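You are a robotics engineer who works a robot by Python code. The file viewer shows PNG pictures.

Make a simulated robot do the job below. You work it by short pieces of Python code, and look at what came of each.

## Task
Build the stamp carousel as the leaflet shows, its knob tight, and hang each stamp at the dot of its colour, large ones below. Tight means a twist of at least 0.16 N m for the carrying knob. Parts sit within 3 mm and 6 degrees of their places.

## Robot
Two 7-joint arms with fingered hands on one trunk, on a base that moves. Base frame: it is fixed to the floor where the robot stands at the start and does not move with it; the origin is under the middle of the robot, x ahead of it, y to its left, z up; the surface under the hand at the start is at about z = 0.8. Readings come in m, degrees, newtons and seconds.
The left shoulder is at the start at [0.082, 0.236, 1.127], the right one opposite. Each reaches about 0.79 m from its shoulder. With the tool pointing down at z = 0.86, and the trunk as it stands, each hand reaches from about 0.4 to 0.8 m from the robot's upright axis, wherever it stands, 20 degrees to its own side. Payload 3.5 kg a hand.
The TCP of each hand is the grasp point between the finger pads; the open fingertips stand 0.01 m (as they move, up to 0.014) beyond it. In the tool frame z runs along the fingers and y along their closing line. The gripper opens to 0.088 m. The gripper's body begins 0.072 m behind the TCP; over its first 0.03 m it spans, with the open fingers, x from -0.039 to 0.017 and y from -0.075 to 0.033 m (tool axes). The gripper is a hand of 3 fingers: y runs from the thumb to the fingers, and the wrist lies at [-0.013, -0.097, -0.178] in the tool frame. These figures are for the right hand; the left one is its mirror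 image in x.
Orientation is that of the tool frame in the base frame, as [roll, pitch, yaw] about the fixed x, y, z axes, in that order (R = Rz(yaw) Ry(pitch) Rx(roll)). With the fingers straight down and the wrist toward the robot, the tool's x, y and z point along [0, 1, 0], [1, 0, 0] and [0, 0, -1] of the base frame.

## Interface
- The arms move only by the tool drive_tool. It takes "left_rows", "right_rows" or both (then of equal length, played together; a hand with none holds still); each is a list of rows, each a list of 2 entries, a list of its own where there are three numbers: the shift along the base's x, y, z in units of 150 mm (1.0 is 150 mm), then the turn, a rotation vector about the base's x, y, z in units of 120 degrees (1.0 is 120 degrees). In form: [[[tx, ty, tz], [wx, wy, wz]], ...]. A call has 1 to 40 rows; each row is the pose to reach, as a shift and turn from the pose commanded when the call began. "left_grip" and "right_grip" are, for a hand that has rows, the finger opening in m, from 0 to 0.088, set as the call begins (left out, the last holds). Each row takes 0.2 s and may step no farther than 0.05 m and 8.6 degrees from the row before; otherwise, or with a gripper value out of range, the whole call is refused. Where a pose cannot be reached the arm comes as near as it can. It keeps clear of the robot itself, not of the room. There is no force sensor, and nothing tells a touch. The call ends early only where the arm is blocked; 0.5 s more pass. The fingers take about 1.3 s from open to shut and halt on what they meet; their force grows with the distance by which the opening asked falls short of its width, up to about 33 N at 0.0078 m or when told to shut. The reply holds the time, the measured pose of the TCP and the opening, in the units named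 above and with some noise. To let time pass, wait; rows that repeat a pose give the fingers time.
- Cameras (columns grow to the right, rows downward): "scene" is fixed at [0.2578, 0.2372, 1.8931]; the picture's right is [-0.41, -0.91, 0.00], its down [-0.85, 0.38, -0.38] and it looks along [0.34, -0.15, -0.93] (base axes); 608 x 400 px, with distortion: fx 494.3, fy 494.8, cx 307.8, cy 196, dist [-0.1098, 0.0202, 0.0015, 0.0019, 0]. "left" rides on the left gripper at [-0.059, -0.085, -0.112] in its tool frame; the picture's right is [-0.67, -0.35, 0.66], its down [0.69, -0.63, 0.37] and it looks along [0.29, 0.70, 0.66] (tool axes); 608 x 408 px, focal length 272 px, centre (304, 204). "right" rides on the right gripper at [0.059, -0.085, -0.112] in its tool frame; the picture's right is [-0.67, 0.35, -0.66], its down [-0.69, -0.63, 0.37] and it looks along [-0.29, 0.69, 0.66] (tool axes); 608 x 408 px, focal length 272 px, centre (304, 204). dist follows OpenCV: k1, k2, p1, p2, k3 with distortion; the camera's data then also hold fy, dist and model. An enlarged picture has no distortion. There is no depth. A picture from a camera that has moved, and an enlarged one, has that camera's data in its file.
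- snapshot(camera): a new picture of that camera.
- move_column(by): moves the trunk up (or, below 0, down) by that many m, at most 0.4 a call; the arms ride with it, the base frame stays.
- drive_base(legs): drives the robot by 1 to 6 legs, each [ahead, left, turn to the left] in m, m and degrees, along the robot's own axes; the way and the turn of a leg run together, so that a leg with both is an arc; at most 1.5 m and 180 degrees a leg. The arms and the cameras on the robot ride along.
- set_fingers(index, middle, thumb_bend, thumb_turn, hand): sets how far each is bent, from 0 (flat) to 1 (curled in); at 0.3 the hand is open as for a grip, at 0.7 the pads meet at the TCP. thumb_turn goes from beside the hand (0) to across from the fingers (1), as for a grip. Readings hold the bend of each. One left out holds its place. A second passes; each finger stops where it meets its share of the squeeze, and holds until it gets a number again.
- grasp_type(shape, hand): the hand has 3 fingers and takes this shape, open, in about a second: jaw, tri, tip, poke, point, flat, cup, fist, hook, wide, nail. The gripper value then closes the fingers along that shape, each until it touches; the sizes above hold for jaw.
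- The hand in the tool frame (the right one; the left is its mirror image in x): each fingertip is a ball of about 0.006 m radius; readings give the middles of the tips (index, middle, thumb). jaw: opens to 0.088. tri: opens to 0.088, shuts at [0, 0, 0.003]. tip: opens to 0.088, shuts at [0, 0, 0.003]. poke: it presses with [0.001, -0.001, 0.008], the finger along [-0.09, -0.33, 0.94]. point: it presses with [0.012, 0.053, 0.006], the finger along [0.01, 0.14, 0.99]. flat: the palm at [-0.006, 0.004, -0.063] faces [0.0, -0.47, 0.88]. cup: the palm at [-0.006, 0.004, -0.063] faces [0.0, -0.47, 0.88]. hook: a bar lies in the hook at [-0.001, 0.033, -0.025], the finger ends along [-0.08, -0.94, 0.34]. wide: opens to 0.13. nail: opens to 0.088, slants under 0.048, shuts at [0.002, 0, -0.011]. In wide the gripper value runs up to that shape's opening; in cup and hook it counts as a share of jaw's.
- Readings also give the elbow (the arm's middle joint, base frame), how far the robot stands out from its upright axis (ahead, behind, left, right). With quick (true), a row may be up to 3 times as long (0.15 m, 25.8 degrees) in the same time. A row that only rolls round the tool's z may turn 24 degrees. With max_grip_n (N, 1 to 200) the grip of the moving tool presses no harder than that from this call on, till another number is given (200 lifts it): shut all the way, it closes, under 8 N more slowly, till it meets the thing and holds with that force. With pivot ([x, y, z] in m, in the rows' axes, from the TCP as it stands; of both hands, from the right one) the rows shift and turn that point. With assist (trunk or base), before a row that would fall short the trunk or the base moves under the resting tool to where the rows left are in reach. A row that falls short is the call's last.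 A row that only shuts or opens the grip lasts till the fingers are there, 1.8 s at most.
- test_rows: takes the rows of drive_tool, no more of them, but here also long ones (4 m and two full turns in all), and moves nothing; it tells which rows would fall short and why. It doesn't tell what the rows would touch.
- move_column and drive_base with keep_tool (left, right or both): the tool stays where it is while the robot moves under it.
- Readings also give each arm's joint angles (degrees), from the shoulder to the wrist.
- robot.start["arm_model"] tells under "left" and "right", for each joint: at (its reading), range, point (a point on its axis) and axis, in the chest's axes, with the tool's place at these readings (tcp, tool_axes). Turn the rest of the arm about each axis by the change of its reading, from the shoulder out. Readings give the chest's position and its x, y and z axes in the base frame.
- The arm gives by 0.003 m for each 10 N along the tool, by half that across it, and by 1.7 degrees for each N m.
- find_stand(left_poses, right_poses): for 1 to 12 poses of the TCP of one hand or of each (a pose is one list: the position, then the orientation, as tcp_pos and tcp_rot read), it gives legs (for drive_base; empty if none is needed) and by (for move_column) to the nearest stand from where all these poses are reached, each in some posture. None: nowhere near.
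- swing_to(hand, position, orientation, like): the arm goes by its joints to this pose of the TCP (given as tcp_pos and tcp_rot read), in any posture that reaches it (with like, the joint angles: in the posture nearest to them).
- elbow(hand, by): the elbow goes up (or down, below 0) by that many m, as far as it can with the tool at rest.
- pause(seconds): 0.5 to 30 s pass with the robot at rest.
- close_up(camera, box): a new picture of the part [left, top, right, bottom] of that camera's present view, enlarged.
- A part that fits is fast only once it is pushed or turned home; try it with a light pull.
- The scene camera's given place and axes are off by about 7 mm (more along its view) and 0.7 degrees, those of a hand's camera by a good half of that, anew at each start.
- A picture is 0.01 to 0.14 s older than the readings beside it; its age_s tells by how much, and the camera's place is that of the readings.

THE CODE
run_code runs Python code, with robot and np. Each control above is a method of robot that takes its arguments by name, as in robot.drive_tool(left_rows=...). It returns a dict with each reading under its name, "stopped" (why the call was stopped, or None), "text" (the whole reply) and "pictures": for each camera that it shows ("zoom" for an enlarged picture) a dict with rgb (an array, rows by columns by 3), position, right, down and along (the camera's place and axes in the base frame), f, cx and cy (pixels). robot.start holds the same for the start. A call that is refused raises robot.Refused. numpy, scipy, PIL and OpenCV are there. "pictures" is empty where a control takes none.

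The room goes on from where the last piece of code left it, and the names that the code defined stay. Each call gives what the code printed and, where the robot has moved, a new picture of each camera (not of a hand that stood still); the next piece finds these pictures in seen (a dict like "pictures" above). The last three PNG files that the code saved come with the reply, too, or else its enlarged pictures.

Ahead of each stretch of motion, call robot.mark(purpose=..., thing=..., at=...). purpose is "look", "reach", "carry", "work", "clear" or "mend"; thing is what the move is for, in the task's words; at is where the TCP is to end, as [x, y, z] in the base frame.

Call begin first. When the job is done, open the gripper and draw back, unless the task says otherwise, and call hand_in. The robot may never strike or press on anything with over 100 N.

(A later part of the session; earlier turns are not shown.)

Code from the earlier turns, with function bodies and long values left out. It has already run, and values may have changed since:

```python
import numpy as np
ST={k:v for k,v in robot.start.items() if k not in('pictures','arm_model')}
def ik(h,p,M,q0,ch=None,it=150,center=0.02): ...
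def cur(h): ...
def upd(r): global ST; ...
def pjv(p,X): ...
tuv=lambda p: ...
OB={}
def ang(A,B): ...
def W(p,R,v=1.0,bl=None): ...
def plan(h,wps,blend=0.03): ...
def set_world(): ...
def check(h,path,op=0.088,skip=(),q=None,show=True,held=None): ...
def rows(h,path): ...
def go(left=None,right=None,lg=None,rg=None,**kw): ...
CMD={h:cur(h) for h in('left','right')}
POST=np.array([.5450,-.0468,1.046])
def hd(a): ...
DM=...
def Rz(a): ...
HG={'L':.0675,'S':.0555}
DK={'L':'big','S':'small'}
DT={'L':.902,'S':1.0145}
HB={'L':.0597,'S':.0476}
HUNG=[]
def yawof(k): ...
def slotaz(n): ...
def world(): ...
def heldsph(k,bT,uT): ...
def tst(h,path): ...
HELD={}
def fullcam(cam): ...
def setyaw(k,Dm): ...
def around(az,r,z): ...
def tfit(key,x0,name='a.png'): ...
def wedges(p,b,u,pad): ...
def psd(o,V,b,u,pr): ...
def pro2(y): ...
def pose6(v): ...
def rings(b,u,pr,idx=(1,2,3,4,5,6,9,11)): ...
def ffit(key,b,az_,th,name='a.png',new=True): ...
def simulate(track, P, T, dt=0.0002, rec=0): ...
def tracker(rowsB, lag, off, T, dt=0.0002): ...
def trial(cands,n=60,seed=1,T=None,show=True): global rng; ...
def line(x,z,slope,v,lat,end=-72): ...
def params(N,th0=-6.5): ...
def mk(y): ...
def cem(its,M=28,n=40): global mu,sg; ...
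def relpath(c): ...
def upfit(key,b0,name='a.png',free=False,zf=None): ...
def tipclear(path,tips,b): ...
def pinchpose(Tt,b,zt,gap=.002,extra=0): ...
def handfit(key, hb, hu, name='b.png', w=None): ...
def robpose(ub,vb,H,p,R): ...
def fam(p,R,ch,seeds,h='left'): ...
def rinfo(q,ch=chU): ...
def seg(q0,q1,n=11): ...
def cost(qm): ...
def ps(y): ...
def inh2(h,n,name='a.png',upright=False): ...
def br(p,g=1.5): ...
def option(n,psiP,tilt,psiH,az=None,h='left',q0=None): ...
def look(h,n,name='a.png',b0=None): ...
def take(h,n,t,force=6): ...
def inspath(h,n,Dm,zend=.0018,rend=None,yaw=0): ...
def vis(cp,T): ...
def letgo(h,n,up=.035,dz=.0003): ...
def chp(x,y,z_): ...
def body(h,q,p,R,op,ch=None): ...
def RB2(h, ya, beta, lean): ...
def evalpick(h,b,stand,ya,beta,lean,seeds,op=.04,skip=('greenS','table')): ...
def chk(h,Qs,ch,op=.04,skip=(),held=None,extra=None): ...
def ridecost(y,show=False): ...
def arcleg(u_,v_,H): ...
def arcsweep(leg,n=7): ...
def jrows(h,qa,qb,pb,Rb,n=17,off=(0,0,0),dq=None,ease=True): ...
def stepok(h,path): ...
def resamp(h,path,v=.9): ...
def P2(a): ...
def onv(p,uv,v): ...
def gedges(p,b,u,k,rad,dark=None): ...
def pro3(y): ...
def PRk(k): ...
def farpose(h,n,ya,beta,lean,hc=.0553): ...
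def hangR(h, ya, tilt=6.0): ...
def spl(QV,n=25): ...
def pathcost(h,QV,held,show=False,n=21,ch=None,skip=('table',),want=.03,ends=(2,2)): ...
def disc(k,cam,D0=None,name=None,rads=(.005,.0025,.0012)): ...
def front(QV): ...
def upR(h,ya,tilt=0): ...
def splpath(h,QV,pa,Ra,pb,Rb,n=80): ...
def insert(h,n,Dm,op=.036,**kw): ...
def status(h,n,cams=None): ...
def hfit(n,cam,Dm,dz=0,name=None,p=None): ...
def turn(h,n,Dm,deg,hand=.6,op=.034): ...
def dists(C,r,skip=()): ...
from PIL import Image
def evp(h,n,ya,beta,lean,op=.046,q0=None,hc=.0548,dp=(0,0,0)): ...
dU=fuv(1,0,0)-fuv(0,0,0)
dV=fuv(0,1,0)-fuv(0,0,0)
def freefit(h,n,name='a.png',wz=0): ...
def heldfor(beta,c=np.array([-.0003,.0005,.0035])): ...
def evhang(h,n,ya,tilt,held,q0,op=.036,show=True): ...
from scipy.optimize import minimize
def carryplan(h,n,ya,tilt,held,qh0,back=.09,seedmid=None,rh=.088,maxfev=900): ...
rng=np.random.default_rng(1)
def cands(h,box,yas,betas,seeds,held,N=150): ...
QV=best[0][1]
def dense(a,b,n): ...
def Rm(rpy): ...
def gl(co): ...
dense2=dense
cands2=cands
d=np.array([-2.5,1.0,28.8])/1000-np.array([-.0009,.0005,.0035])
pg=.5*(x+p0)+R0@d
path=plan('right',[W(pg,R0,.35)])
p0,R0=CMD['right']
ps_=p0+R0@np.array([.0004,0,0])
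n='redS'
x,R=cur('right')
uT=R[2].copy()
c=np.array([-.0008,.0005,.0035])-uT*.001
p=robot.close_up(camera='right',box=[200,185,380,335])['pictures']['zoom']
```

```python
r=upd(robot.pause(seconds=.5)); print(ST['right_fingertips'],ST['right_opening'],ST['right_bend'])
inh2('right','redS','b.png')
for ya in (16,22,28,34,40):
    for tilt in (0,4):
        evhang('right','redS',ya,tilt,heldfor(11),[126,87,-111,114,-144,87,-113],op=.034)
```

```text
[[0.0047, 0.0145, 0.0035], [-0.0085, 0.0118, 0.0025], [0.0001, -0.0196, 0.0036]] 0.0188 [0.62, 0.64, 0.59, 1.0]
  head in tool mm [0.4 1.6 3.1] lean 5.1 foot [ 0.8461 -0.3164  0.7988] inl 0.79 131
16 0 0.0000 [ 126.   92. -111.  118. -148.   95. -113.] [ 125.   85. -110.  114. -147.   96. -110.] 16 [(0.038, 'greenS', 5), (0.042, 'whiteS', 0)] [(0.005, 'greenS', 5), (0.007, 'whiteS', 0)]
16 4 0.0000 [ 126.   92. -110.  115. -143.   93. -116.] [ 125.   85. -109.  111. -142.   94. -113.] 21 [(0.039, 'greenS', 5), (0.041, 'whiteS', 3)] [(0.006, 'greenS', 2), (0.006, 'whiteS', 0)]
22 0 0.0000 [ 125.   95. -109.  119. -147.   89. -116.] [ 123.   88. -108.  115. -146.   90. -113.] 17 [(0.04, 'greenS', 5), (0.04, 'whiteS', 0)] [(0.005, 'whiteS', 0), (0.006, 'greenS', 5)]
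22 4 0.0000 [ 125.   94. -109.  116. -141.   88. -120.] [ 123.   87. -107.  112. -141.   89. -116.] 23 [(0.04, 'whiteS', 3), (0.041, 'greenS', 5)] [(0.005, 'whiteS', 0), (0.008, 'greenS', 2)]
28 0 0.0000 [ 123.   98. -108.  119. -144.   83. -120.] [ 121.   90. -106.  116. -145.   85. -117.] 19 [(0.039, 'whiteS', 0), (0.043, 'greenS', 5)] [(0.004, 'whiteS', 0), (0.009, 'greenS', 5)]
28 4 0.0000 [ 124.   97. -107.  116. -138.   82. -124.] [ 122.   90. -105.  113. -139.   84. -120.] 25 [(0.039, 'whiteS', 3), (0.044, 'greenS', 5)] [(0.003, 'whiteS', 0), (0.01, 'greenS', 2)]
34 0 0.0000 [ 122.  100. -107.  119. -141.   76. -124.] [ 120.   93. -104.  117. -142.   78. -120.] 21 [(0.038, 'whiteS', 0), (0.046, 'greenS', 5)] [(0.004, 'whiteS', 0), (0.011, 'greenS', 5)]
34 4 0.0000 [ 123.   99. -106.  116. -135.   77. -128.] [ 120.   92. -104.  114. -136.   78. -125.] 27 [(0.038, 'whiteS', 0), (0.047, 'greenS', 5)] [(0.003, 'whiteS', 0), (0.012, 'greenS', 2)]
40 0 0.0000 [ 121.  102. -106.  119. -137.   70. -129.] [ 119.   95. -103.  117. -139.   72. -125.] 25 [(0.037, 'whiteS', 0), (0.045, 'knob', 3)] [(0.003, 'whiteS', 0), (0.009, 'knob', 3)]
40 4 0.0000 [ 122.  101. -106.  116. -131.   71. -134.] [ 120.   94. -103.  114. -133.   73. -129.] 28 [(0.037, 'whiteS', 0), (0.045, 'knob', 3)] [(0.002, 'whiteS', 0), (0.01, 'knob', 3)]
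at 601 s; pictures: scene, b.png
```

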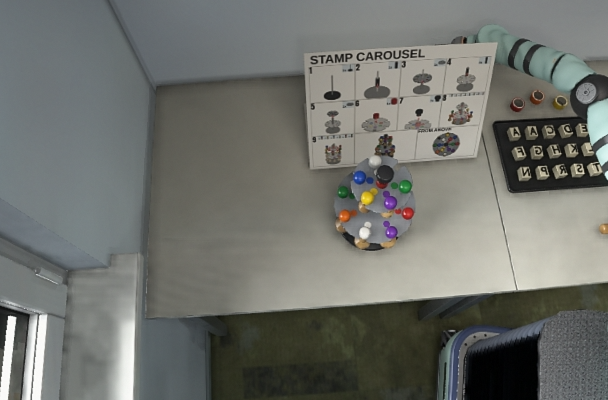

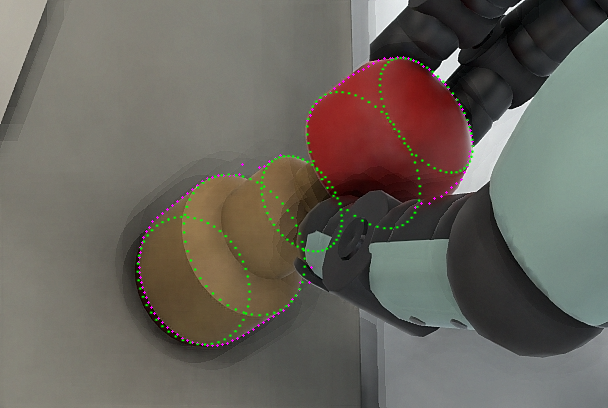

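```python
held=heldfor(11); p0,R0=CMD['right']; qn=np.array(ST['right_joint angles'])
pe=p0+[0,0,.026]-.14*dV-.012*dU; Re=R0; qe=ik('right',pe,R0,qn,it=80,center=.002)[0]
H0=HELD['right']; HELD['right']=held; Rh=hangR('right',20,3); HELD['right']=H0; pT=held[0]+held[1]*HB['S']
ph=around(slotaz('redS'),.088,DT['S']+.008)-Rh@pT; qh,e2,ea2,P=ik('right',ph,Rh,np.array([125,94,-109,116,-141,88,-120.]),it=80,center=.002); print(np.round(qe),np.round(qh),e2,tuv(ph))
sd=[qe,qh,(qe+qh)/2,[70,125,-105,90,-135,-20,-90],[110,110,-115,105,-120,25,-125]]
A=cands2('right',((.70,.86),(-.28,-.17),(.93,1.06)),(20,80),(0,25),sd,held,250)
B=cands2('right',((.60,.72),(-.16,.04),(.98,1.10)),(10,70),(-5,25),sd,held,300)
res=[(pathcost('right',[qe,QV[1],QV[2],qh],held,skip=(),want=.035),QV[1],QV[2])]
for i in range(900):
    a,b_=A[rng.integers(len(A))],B[rng.integers(len(B))]; res.append((pathcost('right',[qe,a,b_,qh],held,skip=(),want=.035),a,b_))
first=res[0]; res.sort(key=lambda a:a[0]); best=[]
for a in [first]+res[:3]:
    fobj=lambda y:pathcost('right',[qe,y[:7],y[7:],qh],held,skip=(),want=.035,n=25)
    s=minimize(fobj,np.r_[a[1],a[2]],method='L-BFGS-B',options=dict(maxfun=700,eps=.3))
    QV_=[qe,s.x[:7],s.x[7:],qh]; print(np.round(s.x)); pathcost('right',QV_,held,show=True,skip=(),want=.035,n=25); best.append((s.fun,QV_))
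best.sort(key=lambda a:a[0])
```

```text
[  38.  110.  -93.   64. -114.  -55. -102.] [ 123.   95. -107.  116. -143.   91. -119.] 8.550490640495067e-09 [0.587  0.0774 1.0338]
[  51.  131.  -99.   77. -123. -101.  -73.   90.  116.  -87.  117. -152.   31. -121.]
cost 8.2 rows 17.9 tilt 24 (np.float64(0.025), 'small', 23, 29) margin 11.0
[[0.89, -0.15, 0.88], [0.83, -0.18, 0.95], [0.78, -0.21, 0.99], [0.74, -0.23, 1.01], [0.72, -0.2, 1.02], [0.71, -0.14, 1.01], [0.7, -0.06, 1.02], [0.7, 0.01, 1.03], [0.69, 0.05, 1.04], [0.67, 0.07, 1.04], [0.64, 0.08, 1.04], [0.61, 0.08, 1.03], [0.59, 0.08, 1.03]]
[  51.  131.  -99.   77. -123. -101.  -73.   90.  116.  -87.  117. -152.   31. -121.]
cost 8.2 rows 17.9 tilt 24 (np.float64(0.025), 'small', 23, 29) margin 11.0
[[0.89, -0.15, 0.88], [0.83, -0.18, 0.95], [0.78, -0.21, 0.99], [0.74, -0.23, 1.01], [0.72, -0.2, 1.02], [0.71, -0.14, 1.01], [0.7, -0.06, 1.02], [0.7, 0.01, 1.03], [0.69, 0.05, 1.04], [0.67, 0.07, 1.04], [0.64, 0.08, 1.04], [0.61, 0.08, 1.03], [0.59, 0.08, 1.03]]
[  54.  130. -105.   87. -128.  -82.  -87.  111.  121. -113.  131. -151.   53. -119.]
cost 6.7 rows 14.3 tilt 23 (np.float64(0.034), 'leaflet', 9, 27) margin 11.0
[[0.89, -0.15, 0.88], [0.83, -0.17, 0.92], [0.77, -0.2, 0.94], [0.72, -0.21, 0.95], [0.69, -0.19, 0.95], [0.67, -0.15, 0.94], [0.65, -0.1, 0.93], [0.64, -0.06, 0.93], [0.63, -0.03, 0.94], [0.63, -0.01, 0.95], [0.62, 0.01, 0.98], [0.61, 0.04, 1.0], [0.59, 0.08, 1.03]]
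[  43.  131. -100.   87. -116.  -83.  -92.   58.  127.  -69.  129. -151.   28. -101.]
cost 6.8 rows 14.4 tilt 21 (np.float64(0.026), 'small', 23, 29) margin 10.0
[[0.89, -0.15, 0.88], [0.83, -0.19, 0.93], [0.77, -0.21, 0.96], [0.72, -0.21, 0.97], [0.69, -0.17, 0.97], [0.66, -0.12, 0.96], [0.65, -0.07, 0.95], [0.64, -0.03, 0.96], [0.64, -0.01, 0.98], [0.64, 0.01, 0.99], [0.63, 0.04, 0.99], [0.61, 0.06, 1.01], [0.59, 0.08, 1.03]]
at 601 s; pictures: none, as the robot has not moved
```

```python
QV=best[1][1]; print(np.round(QV)); p1=p0+[0,0,.010]-.005*dV
full=dense2((p0,R0),(p1,R0),4)+dense2((p1,R0),(pe,Re),16)+splpath('right',QV,pe,Re,ph,Rh)[1:]
path=resamp('right',full,.85); print(len(path),stepok('right',path))
Q,e,b=check('right',path,.022,held=heldsph('S',*held),skip=('table',))
Q,e,b=check('right',path,.022,held=heldsph('S',*HELD['right']),skip=('table',))
print(np.round(Q)); print(np.round([tuv(p[0]) for p in path],3).tolist())
print(robot.test_rows(right_rows=rows('right',path))['text'][:500])
```

```text
[[  38.  110.  -93.   64. -114.  -55. -102.]
 [  43.  131. -100.   87. -116.  -83.  -92.]
 [  58.  127.  -69.  129. -151.   28. -101.]
 [ 123.   95. -107.  116. -143.   91. -119.]]
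23 (np.float64(0.03796711857818851), np.float64(6.591897394840076))
right rows 23 ikerr 0.0000 0.0 q end [  97.   95.  -75.  116. -149.  100. -126.] max step 31.0
  q min [  30.   94.  -98.   47. -154.  -84. -126.] max [  97.  138.  -66.  130. -112.  100.  -86.]
  clear [('small', (0.019, 22, 29)), ('bwall', (0.02, 0, 11)), ('leaflet', (0.025, 0, 23)), ('tray', (0.032, 5, 27)), ('blueL', (0.035, 20, 27))]
right rows 23 ikerr 0.0000 0.0 q end [  97.   95.  -75.  116. -149.  100. -126.] max step 31.0
  q min [  30.   94.  -98.   47. -154.  -84. -126.] max [  97.  138.  -66.  130. -112.  100.  -86.]
  clear [('small', (0.019, 22, 29)), ('bwall', (0.02, 0, 11)), ('leaflet', (0.025, 0, 23)), ('tray', (0.028, 5, 27)), ('blueL', (0.035, 20, 27))]
[[  57.   94.  -95.   47. -139.  -44.  -86.]
 [  53.   99.  -93.   53. -134.  -44.  -91.]
 [  48.  104.  -93.   59. -127.  -47.  -96.]
 [  43.  108.  -94.   63. -119.  -52. -100.]
 [  41.  112.  -95.   66. -114.  -58. -101.]
 [  40.  117.  -96.   71. -114.  -67.  -98.]
 [  39.  121.  -97.   75. -113.  -74.  -96.]
 [  38.  125.  -98.   80. -112.  -80.  -94.]
 [  38.  130.  -98.   86. -113.  -84.  -93.]
 [  37.  134.  -95.   94. -115.  -82.  -92.]
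 [  34.  136.  -89.  101. -117.  -73.  -93.]
 [  32.  137.  -81.  108. -119.  -60.  -96.]
 [  30.  138.  -73.  114. -120.  -44. -100.]
 [  31.  137.  -66.  120. -118.  -26. -109.]
 [  44.  134.  -68.  124. -112.   -5. -126.]
 [  75.  129.  -87.  127. -133.   19. -122.]
 [  81.  126.  -88.  129. -146.   33. -114.]
 [  83.  123.  -86.  130. -152.   45. -109.]
 [  84.  118.  -83.  130. -154.   57. -108.]
 [  85.  112.  -79.  127. -151.   68. -110.]
 [  89.  103.  -75.  122. -148.   83. -116.]
 [  94.   97.  -74.  118. -148.   94. -123.]
 [  97.   95.  -75.  116. -149.  100. -126.]]
[[0.899, -0.024, 0.868], [0.897, -0.056, 0.871], [0.893, -0.093, 0.876], [0.89, -0.131, 0.88], [0.876, -0.159, 0.892], [0.848, -0.174, 0.912], [0.819, -0.19, 0.93], [0.789, -0.205, 0.947], [0.755, -0.214, 0.962], [0.72, -0.205, 0.971], [0.693, -0.178, 0.969], [0.674, -0.146, 0.962], [0.66, -0.112, 0.954], [0.65, -0.08, 0.95], [0.645, -0.055, 0.952], [0.643, -0.035, 0.959], [0.644, -0.018, 0.97], [0.644, -0.003, 0.98], [0.641, 0.012, 0.988], [0.631, 0.032, 0.994], [0.609, 0.058, 1.005], [0.593, 0.073, 1.023], [0.587, 0.077, 1.034]]
every row is in reach
right fingertips at the last pose, as now bent (base frame): [[0.591, -0.118, 1.033], [0.593, -0.132, 1.032], [0.561, -0.134, 1.028]]
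at 601 s; pictures: scene
```

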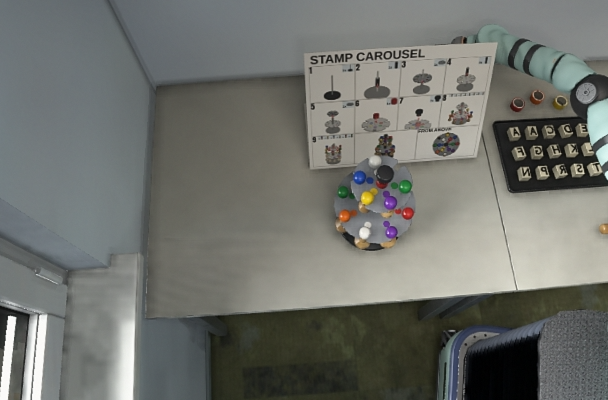

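```python
robot.mark(purpose='carry',thing='small red stamp',at=list(map(float,ph-hd(slotaz('redS'))*.042)))
r=go(right=path)
print(ST['right_fingertips'])
HELD['right']=heldfor(12)
inh2('right','redS','b.png'); inh2('right','redS','b.png'); print(HELD['right'])
Dm,t=status('right','redS')
```

```text
right t 605.8 at [ 0.5773 -0.1291  1.0338] err mm [-0.8 -1.1  0. ] deg [ 0.03 -0.09 -0.3 ] open 0.0182 q [89.3, 95.2, -65.4, 117.2, -150.6, 102.8, -128.6]
[[0.0047, 0.0145, 0.0035], [-0.0103, 0.0127, 0.0034], [-0.0001, -0.0187, 0.0017]]
  head in tool mm [-0.1  1.3  2. ] lean 5.4 foot [ 0.5742 -0.1311  0.9768] inl 0.70 155
  head in tool mm [-0.4  1.8  2.4] lean 5.9 foot [ 0.5742 -0.1311  0.9764] inl 0.70 152
(array([-0.0009, -0.0116,  0.0563]), array([ 0.0087,  0.241 , -0.9705]))
{'purple': 39, 'green': 31, 'red': 47, 'white': 33, 'yellow': 45} inl 0.98 centre [ 0.5462 -0.047   1.0134] yaw 172.4 normal [-0.0043 -0.0031  1.    ] tilt 0.30
  head underside in slot frame mm [88.3 -1.2 10.5]
at 606 s; pictures: scene, right, b.png, c.png, a.png
```

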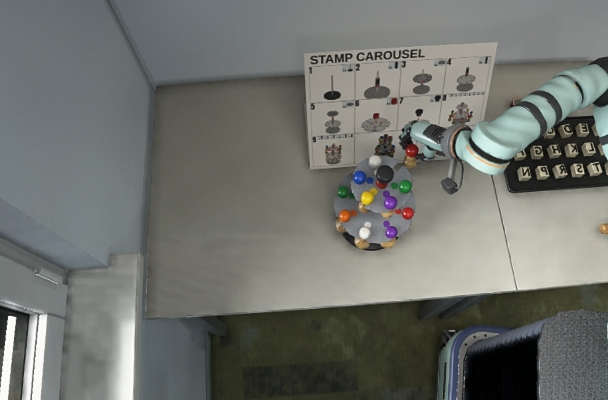

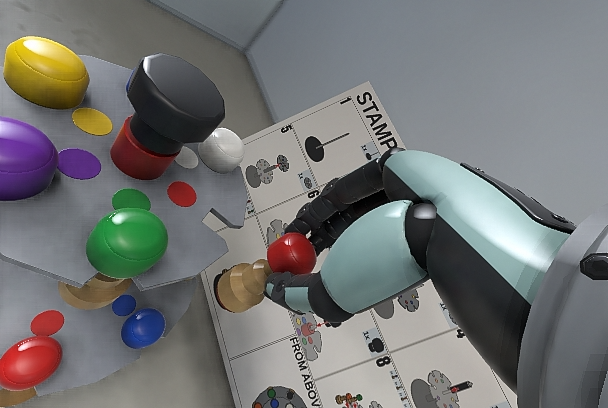

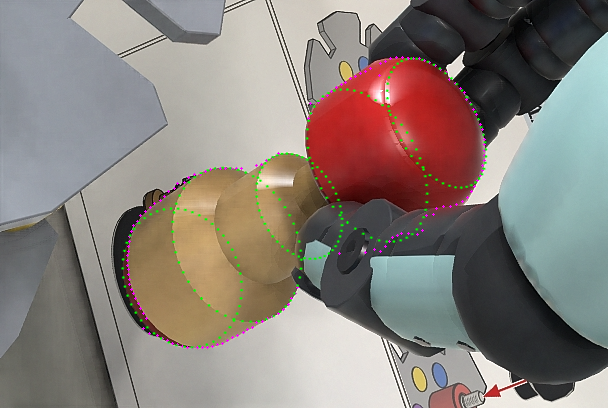

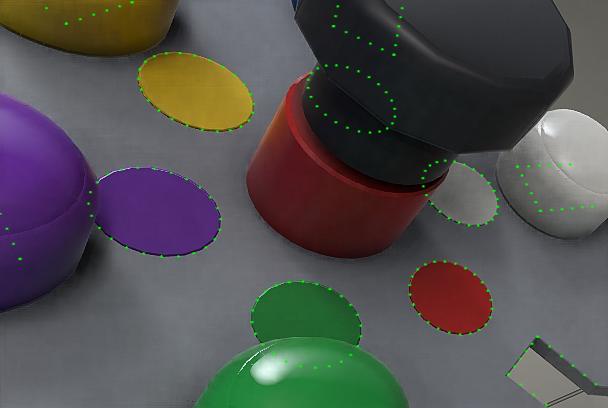

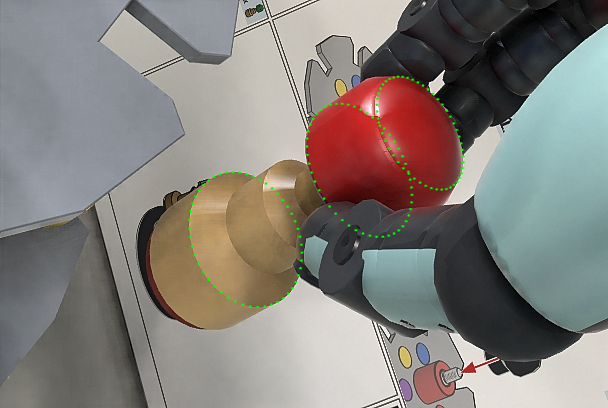

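```python
bT,uT=HELD['right']; cT=bT+uT*HG['S']; Hreal=HELD['right']
u2=np.array([uT[0],np.sin(np.radians(11)),-np.cos(np.radians(11))]); u2/=np.linalg.norm(u2)
pT=bT+uT*(HB['S']-.004); HELD['right']=(pT-u2*(HB['S']-.004),u2)
path=plan('right',inspath('right','redS',Dm,zend=.003,rend=.0453),.004)
Q,e,b=check('right',path,.022,skip=('redS','small')); Q,e,b=check('right',path[-1:],.034,skip=('redS',),q=Q[-1])
print(np.round(CMD['right'][0]-path[-1][0],4), [round(ang(p[1],CMD['right'][1]),1) for p in path])
```

```text
right rows 4 ikerr 0.0000 0.0 q end [  93.   87.  -71.  115. -158.  105. -124.] max step 4.0
  q min [  89.   87.  -71.  115. -158.  102. -127.] max [  93.   93.  -67.  117. -153.  105. -124.]
  clear [('greenS', (0.006, 3, 5)), ('whiteS', (0.008, 3, 0)), ('knob', (0.016, 3, 3)), ('collar', (0.025, 3, 0)), ('post', (0.028, 3, 3))]
right rows 1 ikerr 0.0000 0.0 q end [  94.   87.  -72.  115. -157.  105. -123.] max step 0
  q min [  94.   87.  -72.  115. -157.  105. -123.] max [  94.   87.  -72.  115. -157.  105. -123.]
  clear [('small', (-0.001, 0, 2)), ('greenS', (0.004, 0, 5)), ('whiteS', (0.004, 0, 0)), ('knob', (0.017, 0, 6)), ('collar', (0.027, 0, 3))]
[ 0.0155 -0.04    0.0076] [np.float64(1.2), np.float64(3.2), np.float64(3.2), np.float64(3.2)]
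at 606 s; pictures: none, as the robot has not moved
```

```python
path=plan('right',inspath('right','redS',Dm,zend=.0035,rend=.0451),.004)
r=go(right=path); HELD['right']=Hreal
Dm2,t=status('right','redS')
```

```text
right t 607.1 at [ 0.5617 -0.0872  1.0286] err mm [-0.8  0.6  1.9] deg [-0.22 -0.19 -0.11] open 0.0182 q [91.5, 87.3, -67.7, 115.8, -158.8, 107.7, -125.8]
{'purple': 32, 'green': 36, 'red': 46, 'white': 6, 'blue': 24, 'yellow': 45} inl 0.95 centre [ 0.5456 -0.0447  1.0137] yaw 172.4 normal [-0.0018 -0.0002  1.    ] tilt 0.11
  head underside in slot frame mm [45.9  0.5  4.9]
at 607 s; pictures: scene, right, c.png, a.png
```

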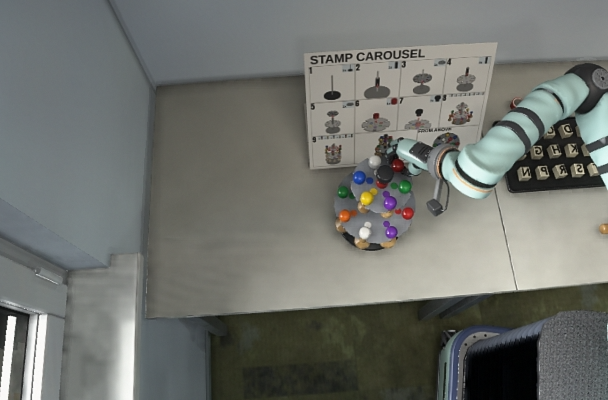

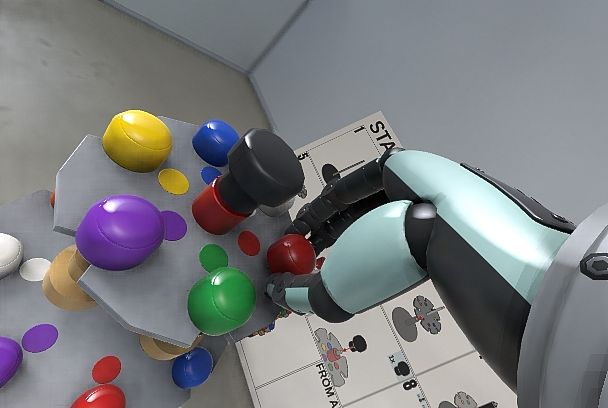

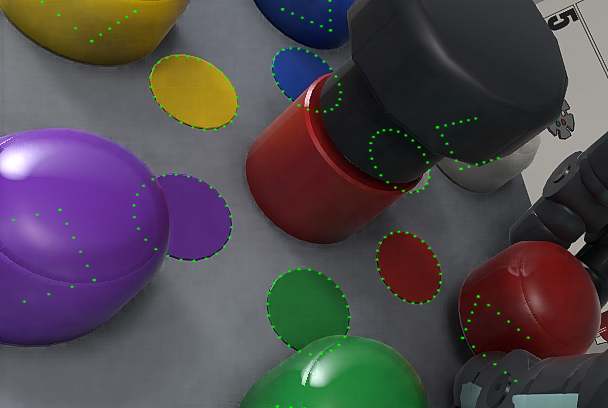

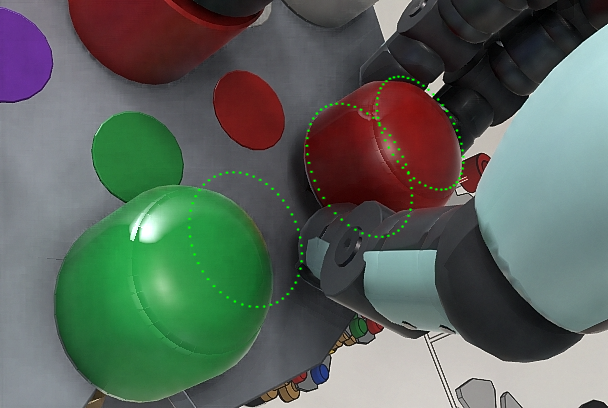

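```python
p0,R0=CMD['right']; p1=p0+[0,0,-.0016]-hd(slotaz('redS'))*.0003
r=go(right=[(p1,R0)])
robot.mark(purpose='clear',thing='small red stamp',at=list(map(float,p1-R0[:,2]*.035)))
r=go(right=[(p1,R0),(p1+[0,0,.0003],R0)],rg=.033)
HUNG.append('redS'); 
Dm=disc('S','right',name='c.png'); setyaw('S',Dm); world()
print(hfit('redS','right',Dm,name='a.png')); print(hfit('greenS','right',Dm,name='b.png'))
```

```text
right t 608.3 at [ 0.5634 -0.0875  1.026 ] err mm [1.  0.  0.9] deg [-0.34 -0.13 -0.21] open 0.0182 q [91.2, 87.2, -67.7, 115.6, -158.9, 107.4, -125.7]
right t 609.7 at [ 0.5627 -0.0881  1.028 ] err mm [ 0.3 -0.6  2.6] deg [-0.34 -0.13 -0.21] open 0.0363 q [91.2, 87.2, -67.6, 115.6, -158.8, 107.4, -125.7]
{'purple': 32, 'green': 37, 'red': 48, 'white': 13, 'blue': 20, 'yellow': 45} inl 0.97 centre [ 0.5454 -0.0471  1.0148] yaw 168.9 normal [-0.0122 -0.0439  0.999 ] tilt 2.61
  redS right r 45.6 side 0.8 mm inl 34/40 of 66
(np.float64(0.04564657347197778), np.float64(0.0007856150077347768))
  greenS right r 45.5 side 0.2 mm inl 40/43 of 64
(np.float64(0.04554759617557559), np.float64(0.0001926045973217203))
at 610 s; pictures: scene, right, c.png, a.png, b.png
```

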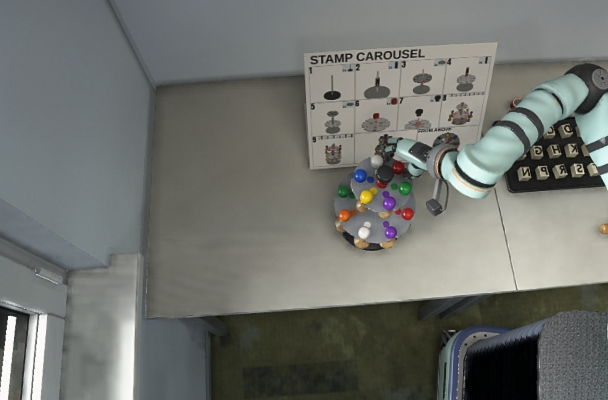

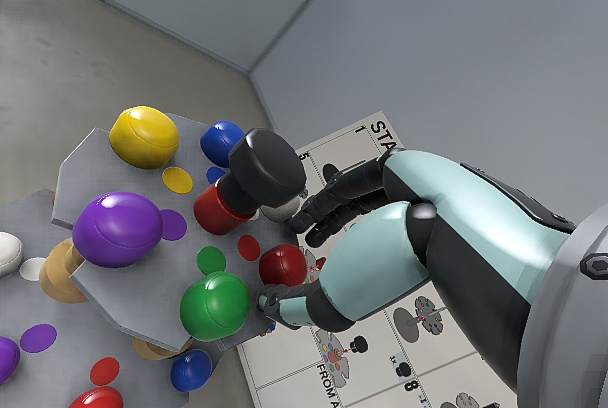

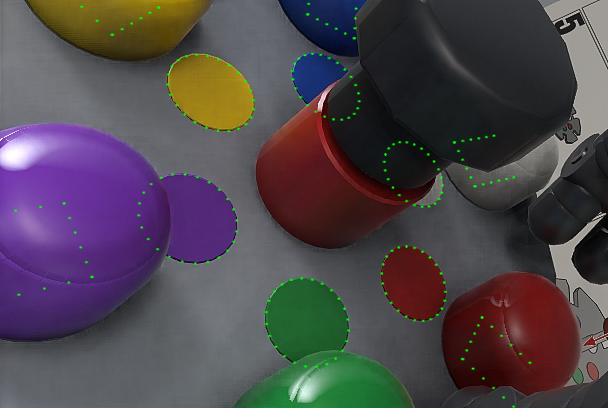

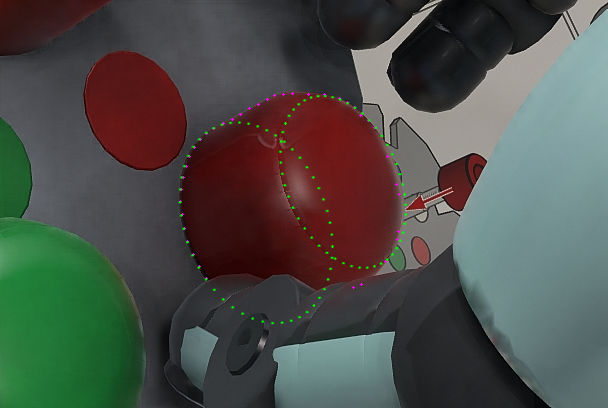

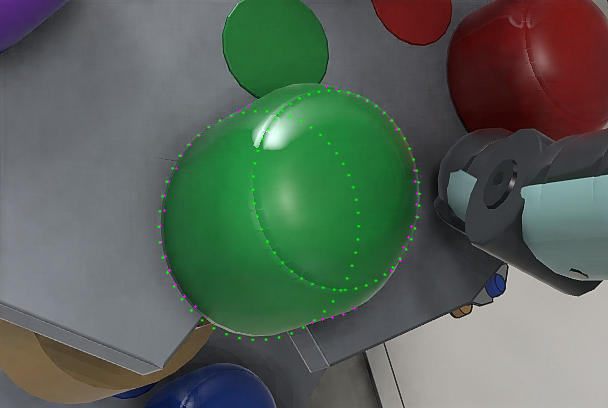

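```python
p0,R0=CMD['right']
pend=p0-R0[:,2]*.06+hd(slotaz('redS'))*.085+[0,0,.03]
path=plan('right',[W(p0+[0,0,.006],R0,.09,.002),W(p0+[0,0,.006]-R0[:,2]*.03,R0,.45,.012),W(pend,R0,.9)])
Q,e,b=check('right',path,.036,skip=('small',)); print(np.round([(p[0]-p0)*1000 for p in path],1)); tst('right',path)
```

```text
right rows 7 ikerr 0.0000 0.0 q end [ 102.  104.  -68.  119. -145.  106. -138.] max step 7.0
  q min [  92.   87.  -70.  114. -158.  106. -138.] max [ 102.  104.  -68.  119. -145.  108. -125.]
  clear [('whiteS', (0.001, 0, 0)), ('redS', (0.001, 0, 2)), ('greenS', (0.006, 0, 5)), ('knob', (0.017, 1, 3)), ('collar', (0.028, 0, 3))]
[[  0.    0.    2.1]
 [ -0.5  -0.2   8.5]
 [ -3.8  -1.9  27.3]
 [  0.3 -23.3  49. ]
 [  9.  -56.   70.1]
 [ 14.8 -77.7  84.2]
 [ 16.8 -84.9  88.9]]
   every row is in reach
at 610 s; pictures: scene
```

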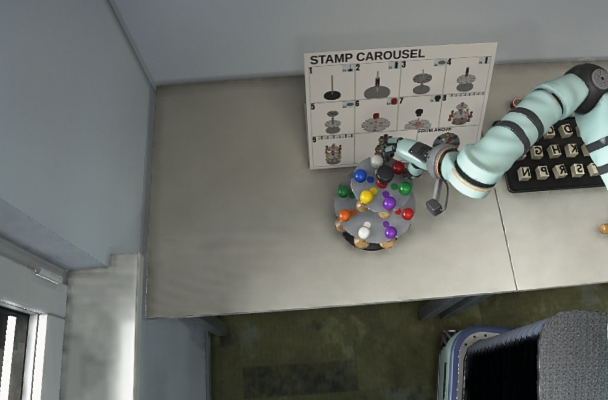

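```python
path=[(p0+[0,0,.002],R0),(p0+[0,0,.005],R0),(p0+[-.0005,0,.012],R0)]+path[2:]
robot.mark(purpose='clear',thing='small red stamp',at=list(map(float,pend)))
r=go(right=path)
Dm=disc('S','right',name='c.png'); setyaw('S',Dm)
Ds=disc('S','scene',name='d.png')
for n in ('redS','whiteS','greenS','purpleS','yellowS','blueS'):
    hfit(n,'right',Dm); hfit(n,'scene',Ds)
```

```text
right t 611.8 at [ 0.5793 -0.173   1.1148] err mm [ 0.1 -0.5  0.5] deg [ 0.07 -0.09 -0.12] open 0.0338 q [97.1, 104.5, -61.8, 119.1, -145.6, 107.3, -138.9]
{'green': 32, 'red': 35, 'white': 48, 'yellow': 21} inl 0.93 centre [ 0.5456 -0.046   1.0153] yaw 168.4 normal [-0.0025 -0.0004  1.    ] tilt 0.15
{'purple': 28, 'green': 29, 'white': 10, 'blue': 34, 'yellow': 26} inl 0.71 centre [ 0.5448 -0.0457  1.0147] yaw 168.2 normal [-0.0009 -0.0012  1.    ] tilt 0.09
  redS right r 45.4 side 0.6 mm inl 58/59 of 64
  redS scene r 45.3 side 0.9 mm inl 38/50 of 60
  whiteS right r 45.8 side -0.7 mm inl 48/51 of 66
  whiteS scene r 46.0 side -0.7 mm inl 44/56 of 60
  greenS right r 45.1 side 0.0 mm inl 22/22 of 95
  greenS scene r 45.2 side 0.3 mm inl 43/58 of 60
  purpleS scene r 45.7 side 0.0 mm inl 39/51 of 58
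  yellowS scene r 46.3 side 0.1 mm inl 32/45 of 58
  blueS not seen by right
  blueS scene r 45.7 side 0.9 mm inl 45/57 of 58
at 612 s; pictures: scene, right, c.png, d.png
```

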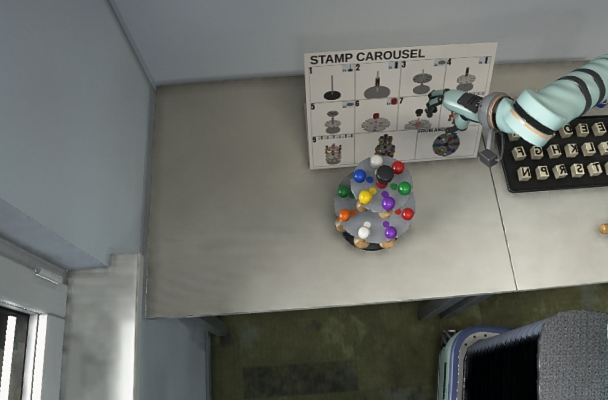

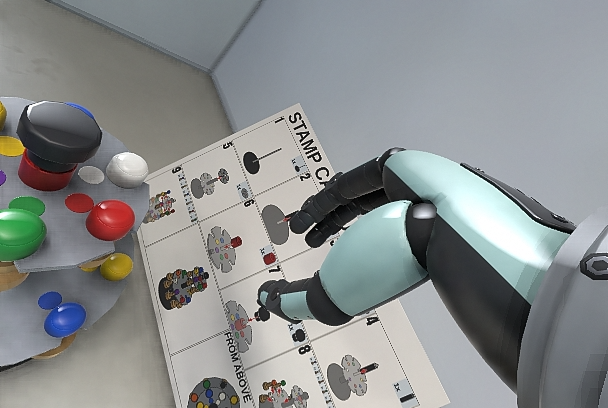

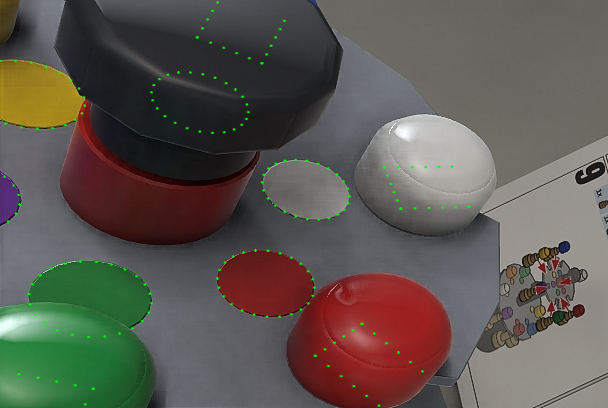

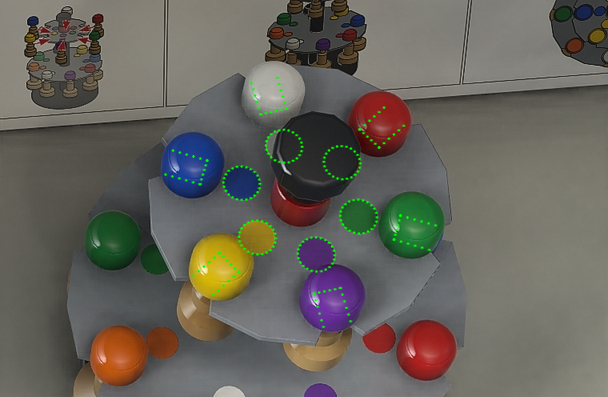

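```python
DL=disc('L','scene',name='c.png'); 
print(DM['large']['cols'] if 'large' in DM else DM.keys(), DM[DK['S']]['cols'])
if DL is not None:
    setyaw('L',DL)
    for n in [a for a in HUNG if a.endswith('L')]:
        try: hfit(n,'scene',DL)
        except Exception as ex: print(n,ex)
print(yawof('L'),yawof('S'))
p=robot.close_up(camera='scene',box=[395,115,495,181])['pictures']['zoom']; Image.fromarray(p['rgb']).save('z1.png')
p=robot.close_up(camera='scene',box=[300,150,450,255])['pictures']['zoom']; Image.fromarray(p['rgb']).save('z2.png')
```

```text
{'white': 28, 'purple': 29, 'red': 14, 'green': 22, 'orange': 15} inl 0.59 centre [ 0.5452 -0.0461  0.9015] yaw 134.6 normal [0.0003 0.0014 1.    ] tilt 0.08
dict_keys(['big', 'small']) ['purple', 'green', 'red', 'white', 'blue', 'yellow']
  yellowL not seen by scene
  greenL scene r 73.6 side 1.2 mm inl 27/58 of 58
  orangeL scene r 74.2 side -0.4 mm inl 29/44 of 56
  purpleL scene r 74.8 side -0.8 mm inl 42/52 of 56
  redL scene r 73.4 side -0.5 mm inl 37/58 of 58
  blackL not seen by scene
  blueL not seen by scene
  whiteL scene r 73.5 side -0.3 mm inl 49/56 of 56
134.64091419291822 168.35401851951667
at 612 s; pictures: c.png, z1.png, z2.png
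```

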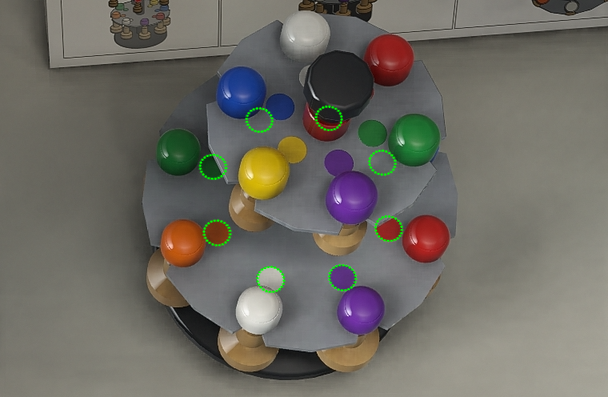

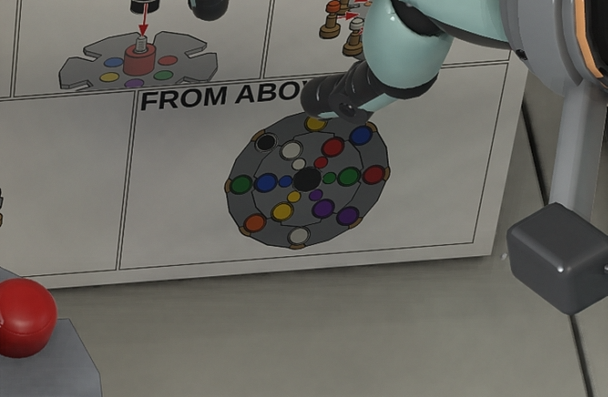

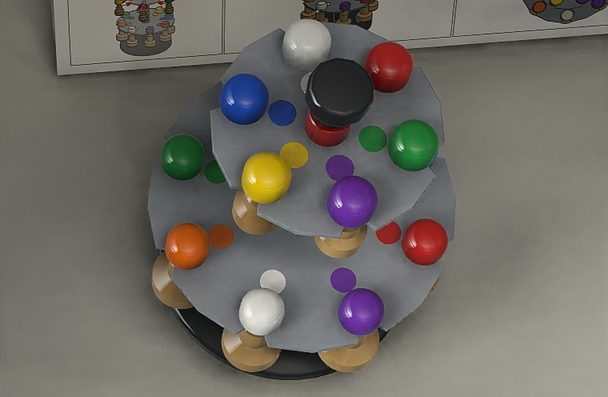

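```python
fc=fullcam('right'); print(fc['position'])
for n in ('blueL','yellowL','blackL'):
    c=around(slotaz(n),.074,DT['L']+.01); print(n,slotaz(n),np.round(pjv(fc,c[None])[0]))
DLr=None
try: DLr=disc('L','right',name='c.png')
except Exception as ex: print(ex)
for n in ('blueL','yellowL','blackL'):
    try: hfit(n,'right',DL,name='h_%s.png'%n)
    except Exception as ex: print(n,ex)
p=robot.close_up(camera='right',box=[0,180,270,361])['pictures']['zoom']; Image.fromarray(p['rgb']).save('z1.png')
```

```text
[ 0.4643 -0.1541  1.2076]
blueL 269.6409141929182 [ 67. 321.]
yellowL 314.6409141929182 [118. 268.]
blackL 359.6409141929182 [112. 217.]
{'blue': 40, 'yellow': 19} inl 0.92 centre [ 0.5455 -0.0453  0.9023] yaw 134.9 normal [-0.0003  0.0001  1.    ] tilt 0.02
  blueL right r 72.7 side 1.0 mm inl 83/83 of 94
  yellowL right r 74.0 side 2.2 mm inl 45/45 of 61
  blackL not seen by right
at 612 s; pictures: h_blueL.png, h_yellowL.png, z1.png
```

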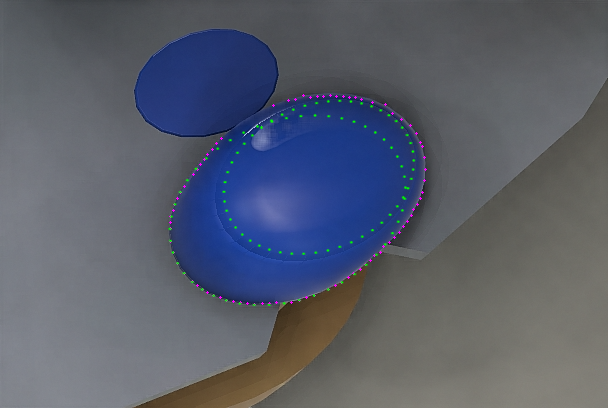

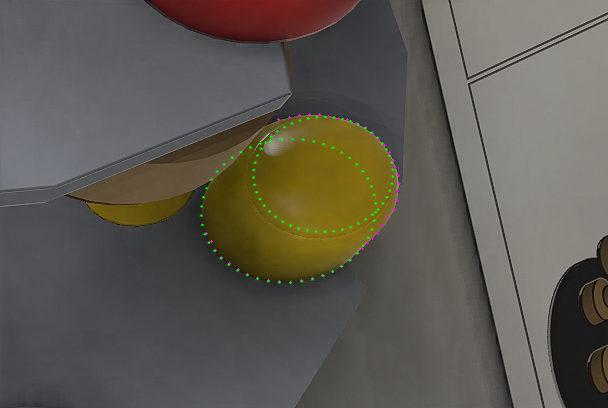

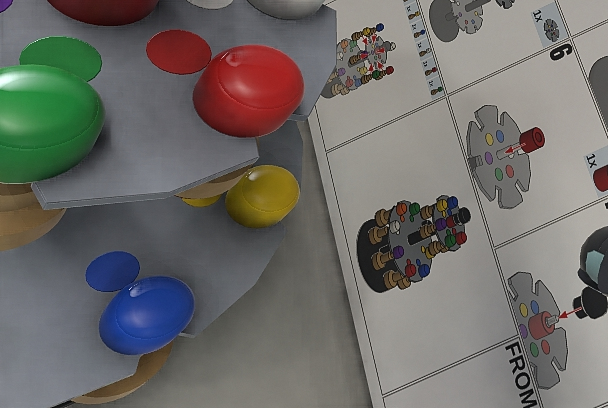

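```python
for n in ('blueL','yellowL'): hfit(n,'right',DLr)
p0,R0=CMD['right']; x,R=cur('right'); camT=(fc['position']-x)@R; AX=np.array([fc['right'],fc['down'],fc['along']])@R
blk=around(slotaz('blackL'),.074,DT['L']+.01)
for pe_,ya in (((.58,-.30,1.12),30),((.58,-.30,1.12),40),((.60,-.28,1.13),35),((.56,-.33,1.10),30),((.60,-.32,1.10),35)):
    pe_=np.array(pe_); Re_=Rz(ya-20)@R0; cp=pe_+Re_@camT; v=AX@Re_.T@(blk-cp); uv=np.array([304,204])+272*v[:2]/v[2]
    rr=[np.linalg.norm((cp+(blk-cp)*(cp[2]-z)/(cp[2]-blk[2]))[:2]-POST[:2]) for z in (1.0145,.96)]
    print(pe_,ya,np.round(uv),np.round(rr,3)); path=plan('right',[W(pe_,Re_,.9)]); Q,e,b=check('right',path,.088); tst('right',path)
```

```text
blueL right r 73.5 side 0.2 mm inl 84/84 of 94
  yellowL right r 74.1 side 0.8 mm inl 50/50 of 61
[ 0.58 -0.3   1.12] 30 [ 94. 127.] [0.09  0.064]
right rows 6 ikerr 0.0000 0.0 q end [  97.  135.  -67.  127. -117.   78. -152.] max step 9.0
  q min [  95.  105.  -67.  119. -144.   78. -152.] max [  97.  135.  -62.  127. -117.  105. -139.]
  clear [('redS', (0.113, 0, 0)), ('greenS', (0.119, 0, 2)), ('small', (0.12, 0, 2)), ('whiteS', (0.123, 0, 0)), ('knob', (0.125, 0, 0))]
   every row is in reach
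[ 0.58 -0.3   1.12] 40 [135. 137.] [0.096 0.066]
right rows 6 ikerr 0.0000 0.0 q end [  97.  137.  -69.  124. -106.   69. -163.] max step 12.0
  q min [  94.  106.  -69.  119. -144.   69. -163.] max [  97.  137.  -61.  125. -106.  105. -139.]
  clear [('redS', (0.113, 0, 0)), ('greenS', (0.12, 0, 2)), ('small', (0.12, 0, 2)), ('whiteS', (0.122, 0, 0)), ('knob', (0.124, 0, 0))]
   every row is in reach
[ 0.6  -0.28  1.13] 35 [ 98. 148.] [0.086 0.065]
right rows 5 ikerr 0.0000 0.0 q end [  96.  131.  -66.  120. -113.   75. -158.] max step 12.0
  q min [  94.  106.  -66.  119. -143.   75. -158.] max [  96.  131.  -61.  121. -113.  104. -139.]
  clear [('redS', (0.115, 0, 2)), ('small', (0.121, 0, 2)), ('greenS', (0.122, 0, 2)), ('whiteS', (0.124, 0, 0)), ('knob', (0.127, 0, 0))]
   every row is in reach
[ 0.56 -0.33  1.1 ] 30 [109.  99.] [0.105 0.066]
right rows 7 ikerr 0.0000 0.0 q end [  98.  144.  -71.  134. -115.   73. -151.] max step 9.0
  q min [  94.  105.  -71.  120. -145.   73. -151.] max [  98.  144.  -62.  134. -115.  106. -138.]
  clear [('redS', (0.112, 0, 0)), ('greenS', (0.118, 0, 2)), ('small', (0.119, 0, 2)), ('whiteS', (0.122, 0, 0)), ('knob', (0.124, 0, 0))]
   every row is in reach
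[ 0.6  -0.32  1.1 ] 35 [ 97. 105.] [0.107 0.071]
right rows 6 ikerr 0.0000 0.0 q end [  95.  140.  -73.  124. -109.   65. -159.] max step 13.0
  q min [  93.  106.  -73.  119. -144.   65. -159.] max [  96.  140.  -62.  125. -109.  104. -139.]
  clear [('leaflet', (0.102, 5, 1)), ('strut', (0.111, 5, 1)), ('redS', (0.113, 0, 0)), ('greenS', (0.12, 0, 2)), ('small', (0.12, 0, 2))]
   every row is in reach
at 612 s; pictures: scene, 1610_zoom.png, 1611_zoom.png
```

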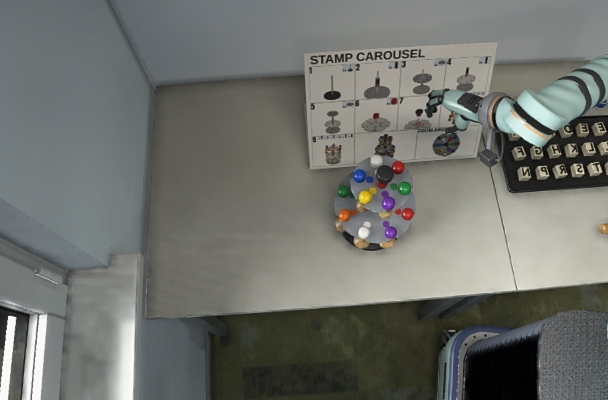

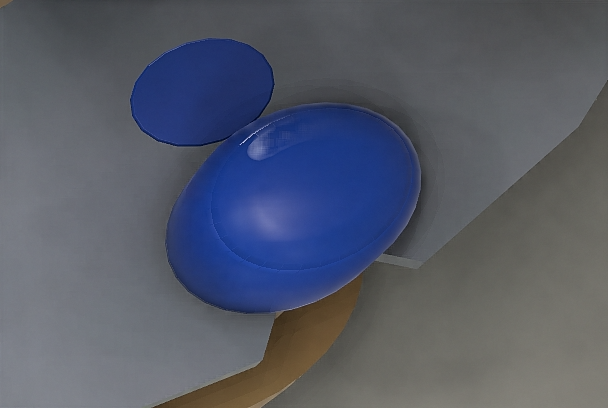

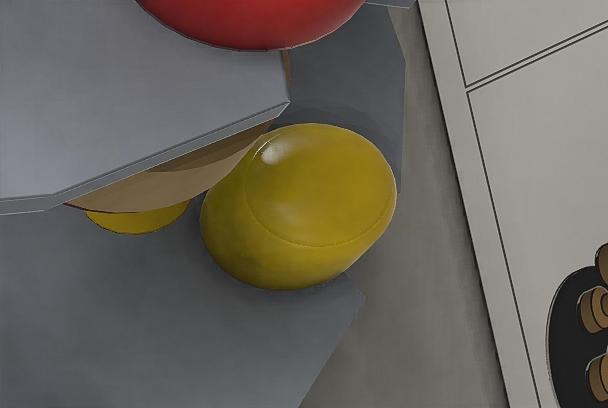

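```python
pe_=np.array([.60,-.32,1.10]); Re_=Rz(15)@R0; path=plan('right',[W(pe_,Re_,.9)])
robot.mark(purpose='clear',thing='stamp carousel',at=list(map(float,pe_)))
r=go(right=path,rg=.088,max_grip_n=200)
DLr=disc('L','right',name='c.png')
for n in ('blackL','yellowL','blueL','redL'):
    try: hfit(n,'right',DLr if DLr is not None else DL,name='h_%s.png'%n if n=='blackL' else None)
    except Exception as ex: print(n,ex)
uv=pjv(fullcam('right'),np.r_[POST[:2],.94][None])[0]; print(uv)
p=robot.close_up(camera='right',box=[0,20,240,220])['pictures']['zoom']; Image.fromarray(p['rgb']).save('z1.png')
```

```text
right t 613.6 at [ 0.6007 -0.3202  1.0998] err mm [ 0.7 -0.2 -0.2] deg [-0.05 -0.04 -0.21] open 0.0808 q [102.3, 139.4, -77.1, 124.1, -111.9, 69.5, -161.4]
{'blue': 16, 'yellow': 35} inl 0.84 centre [ 0.5452 -0.0449  0.902 ] yaw 135.1 normal [-0.0004  0.      1.    ] tilt 0.02
  blackL right r 73.7 side -1.2 mm inl 47/49 of 83
  yellowL right r 74.1 side 0.6 mm inl 77/79 of 82
  blueL right r 73.4 side -0.5 mm inl 33/36 of 98
[ 7.1779 62.4835]
at 617 s; pictures: scene, right, c.png, h_blackL.png, z1.png
```

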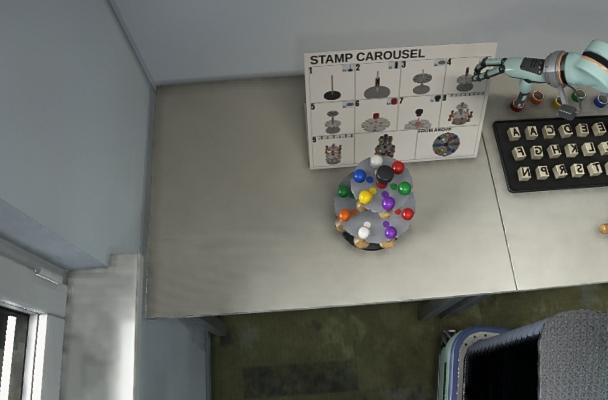

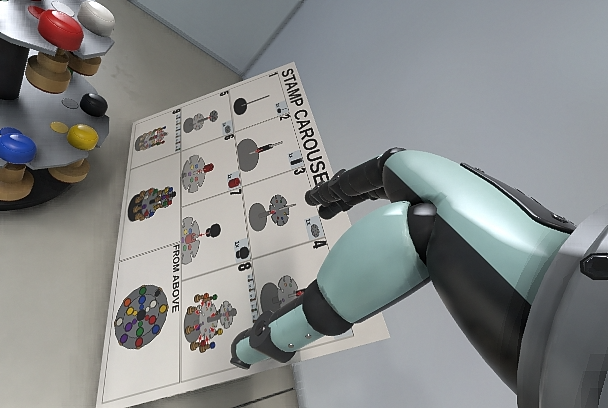

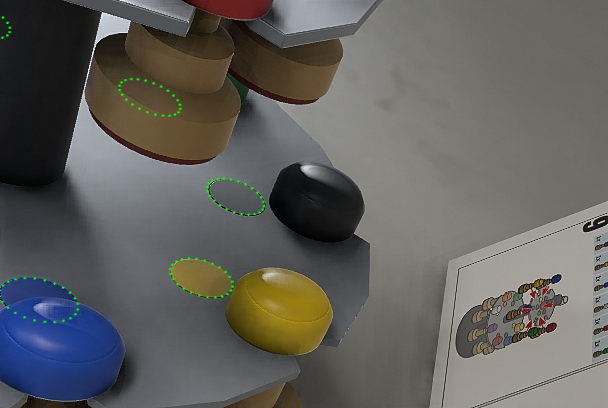

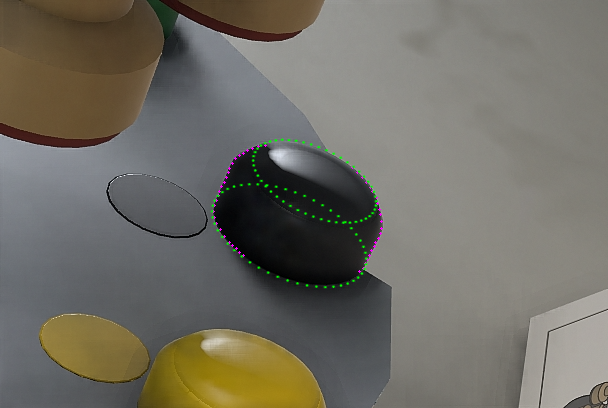

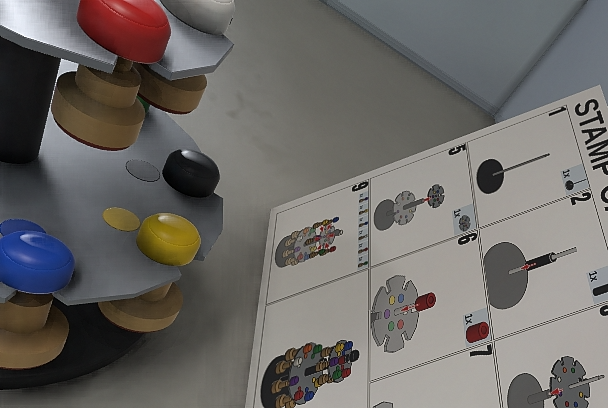

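```python
a=robot.start['pictures']['scene']['rgb']; b_=robot.snapshot(camera='scene')['pictures']['scene']['rgb']
Image.fromarray(np.concatenate([a,b_],0)).save('z1.png')
print(sorted(HUNG),len(HUNG)); print(ST['left_opening'],ST['right_opening'],ST['left_tcp_pos'],ST['right_tcp_pos'])
```

```text
['blackL', 'blueL', 'blueS', 'greenL', 'greenS', 'orangeL', 'purpleL', 'purpleS', 'redL', 'redS', 'whiteL', 'whiteS', 'yellowL', 'yellowS'] 14
0.0382 0.0808 [0.0158, 0.097, 1.1489] [0.6007, -0.3202, 1.0998]
at 619 s; pictures: z1.png
```

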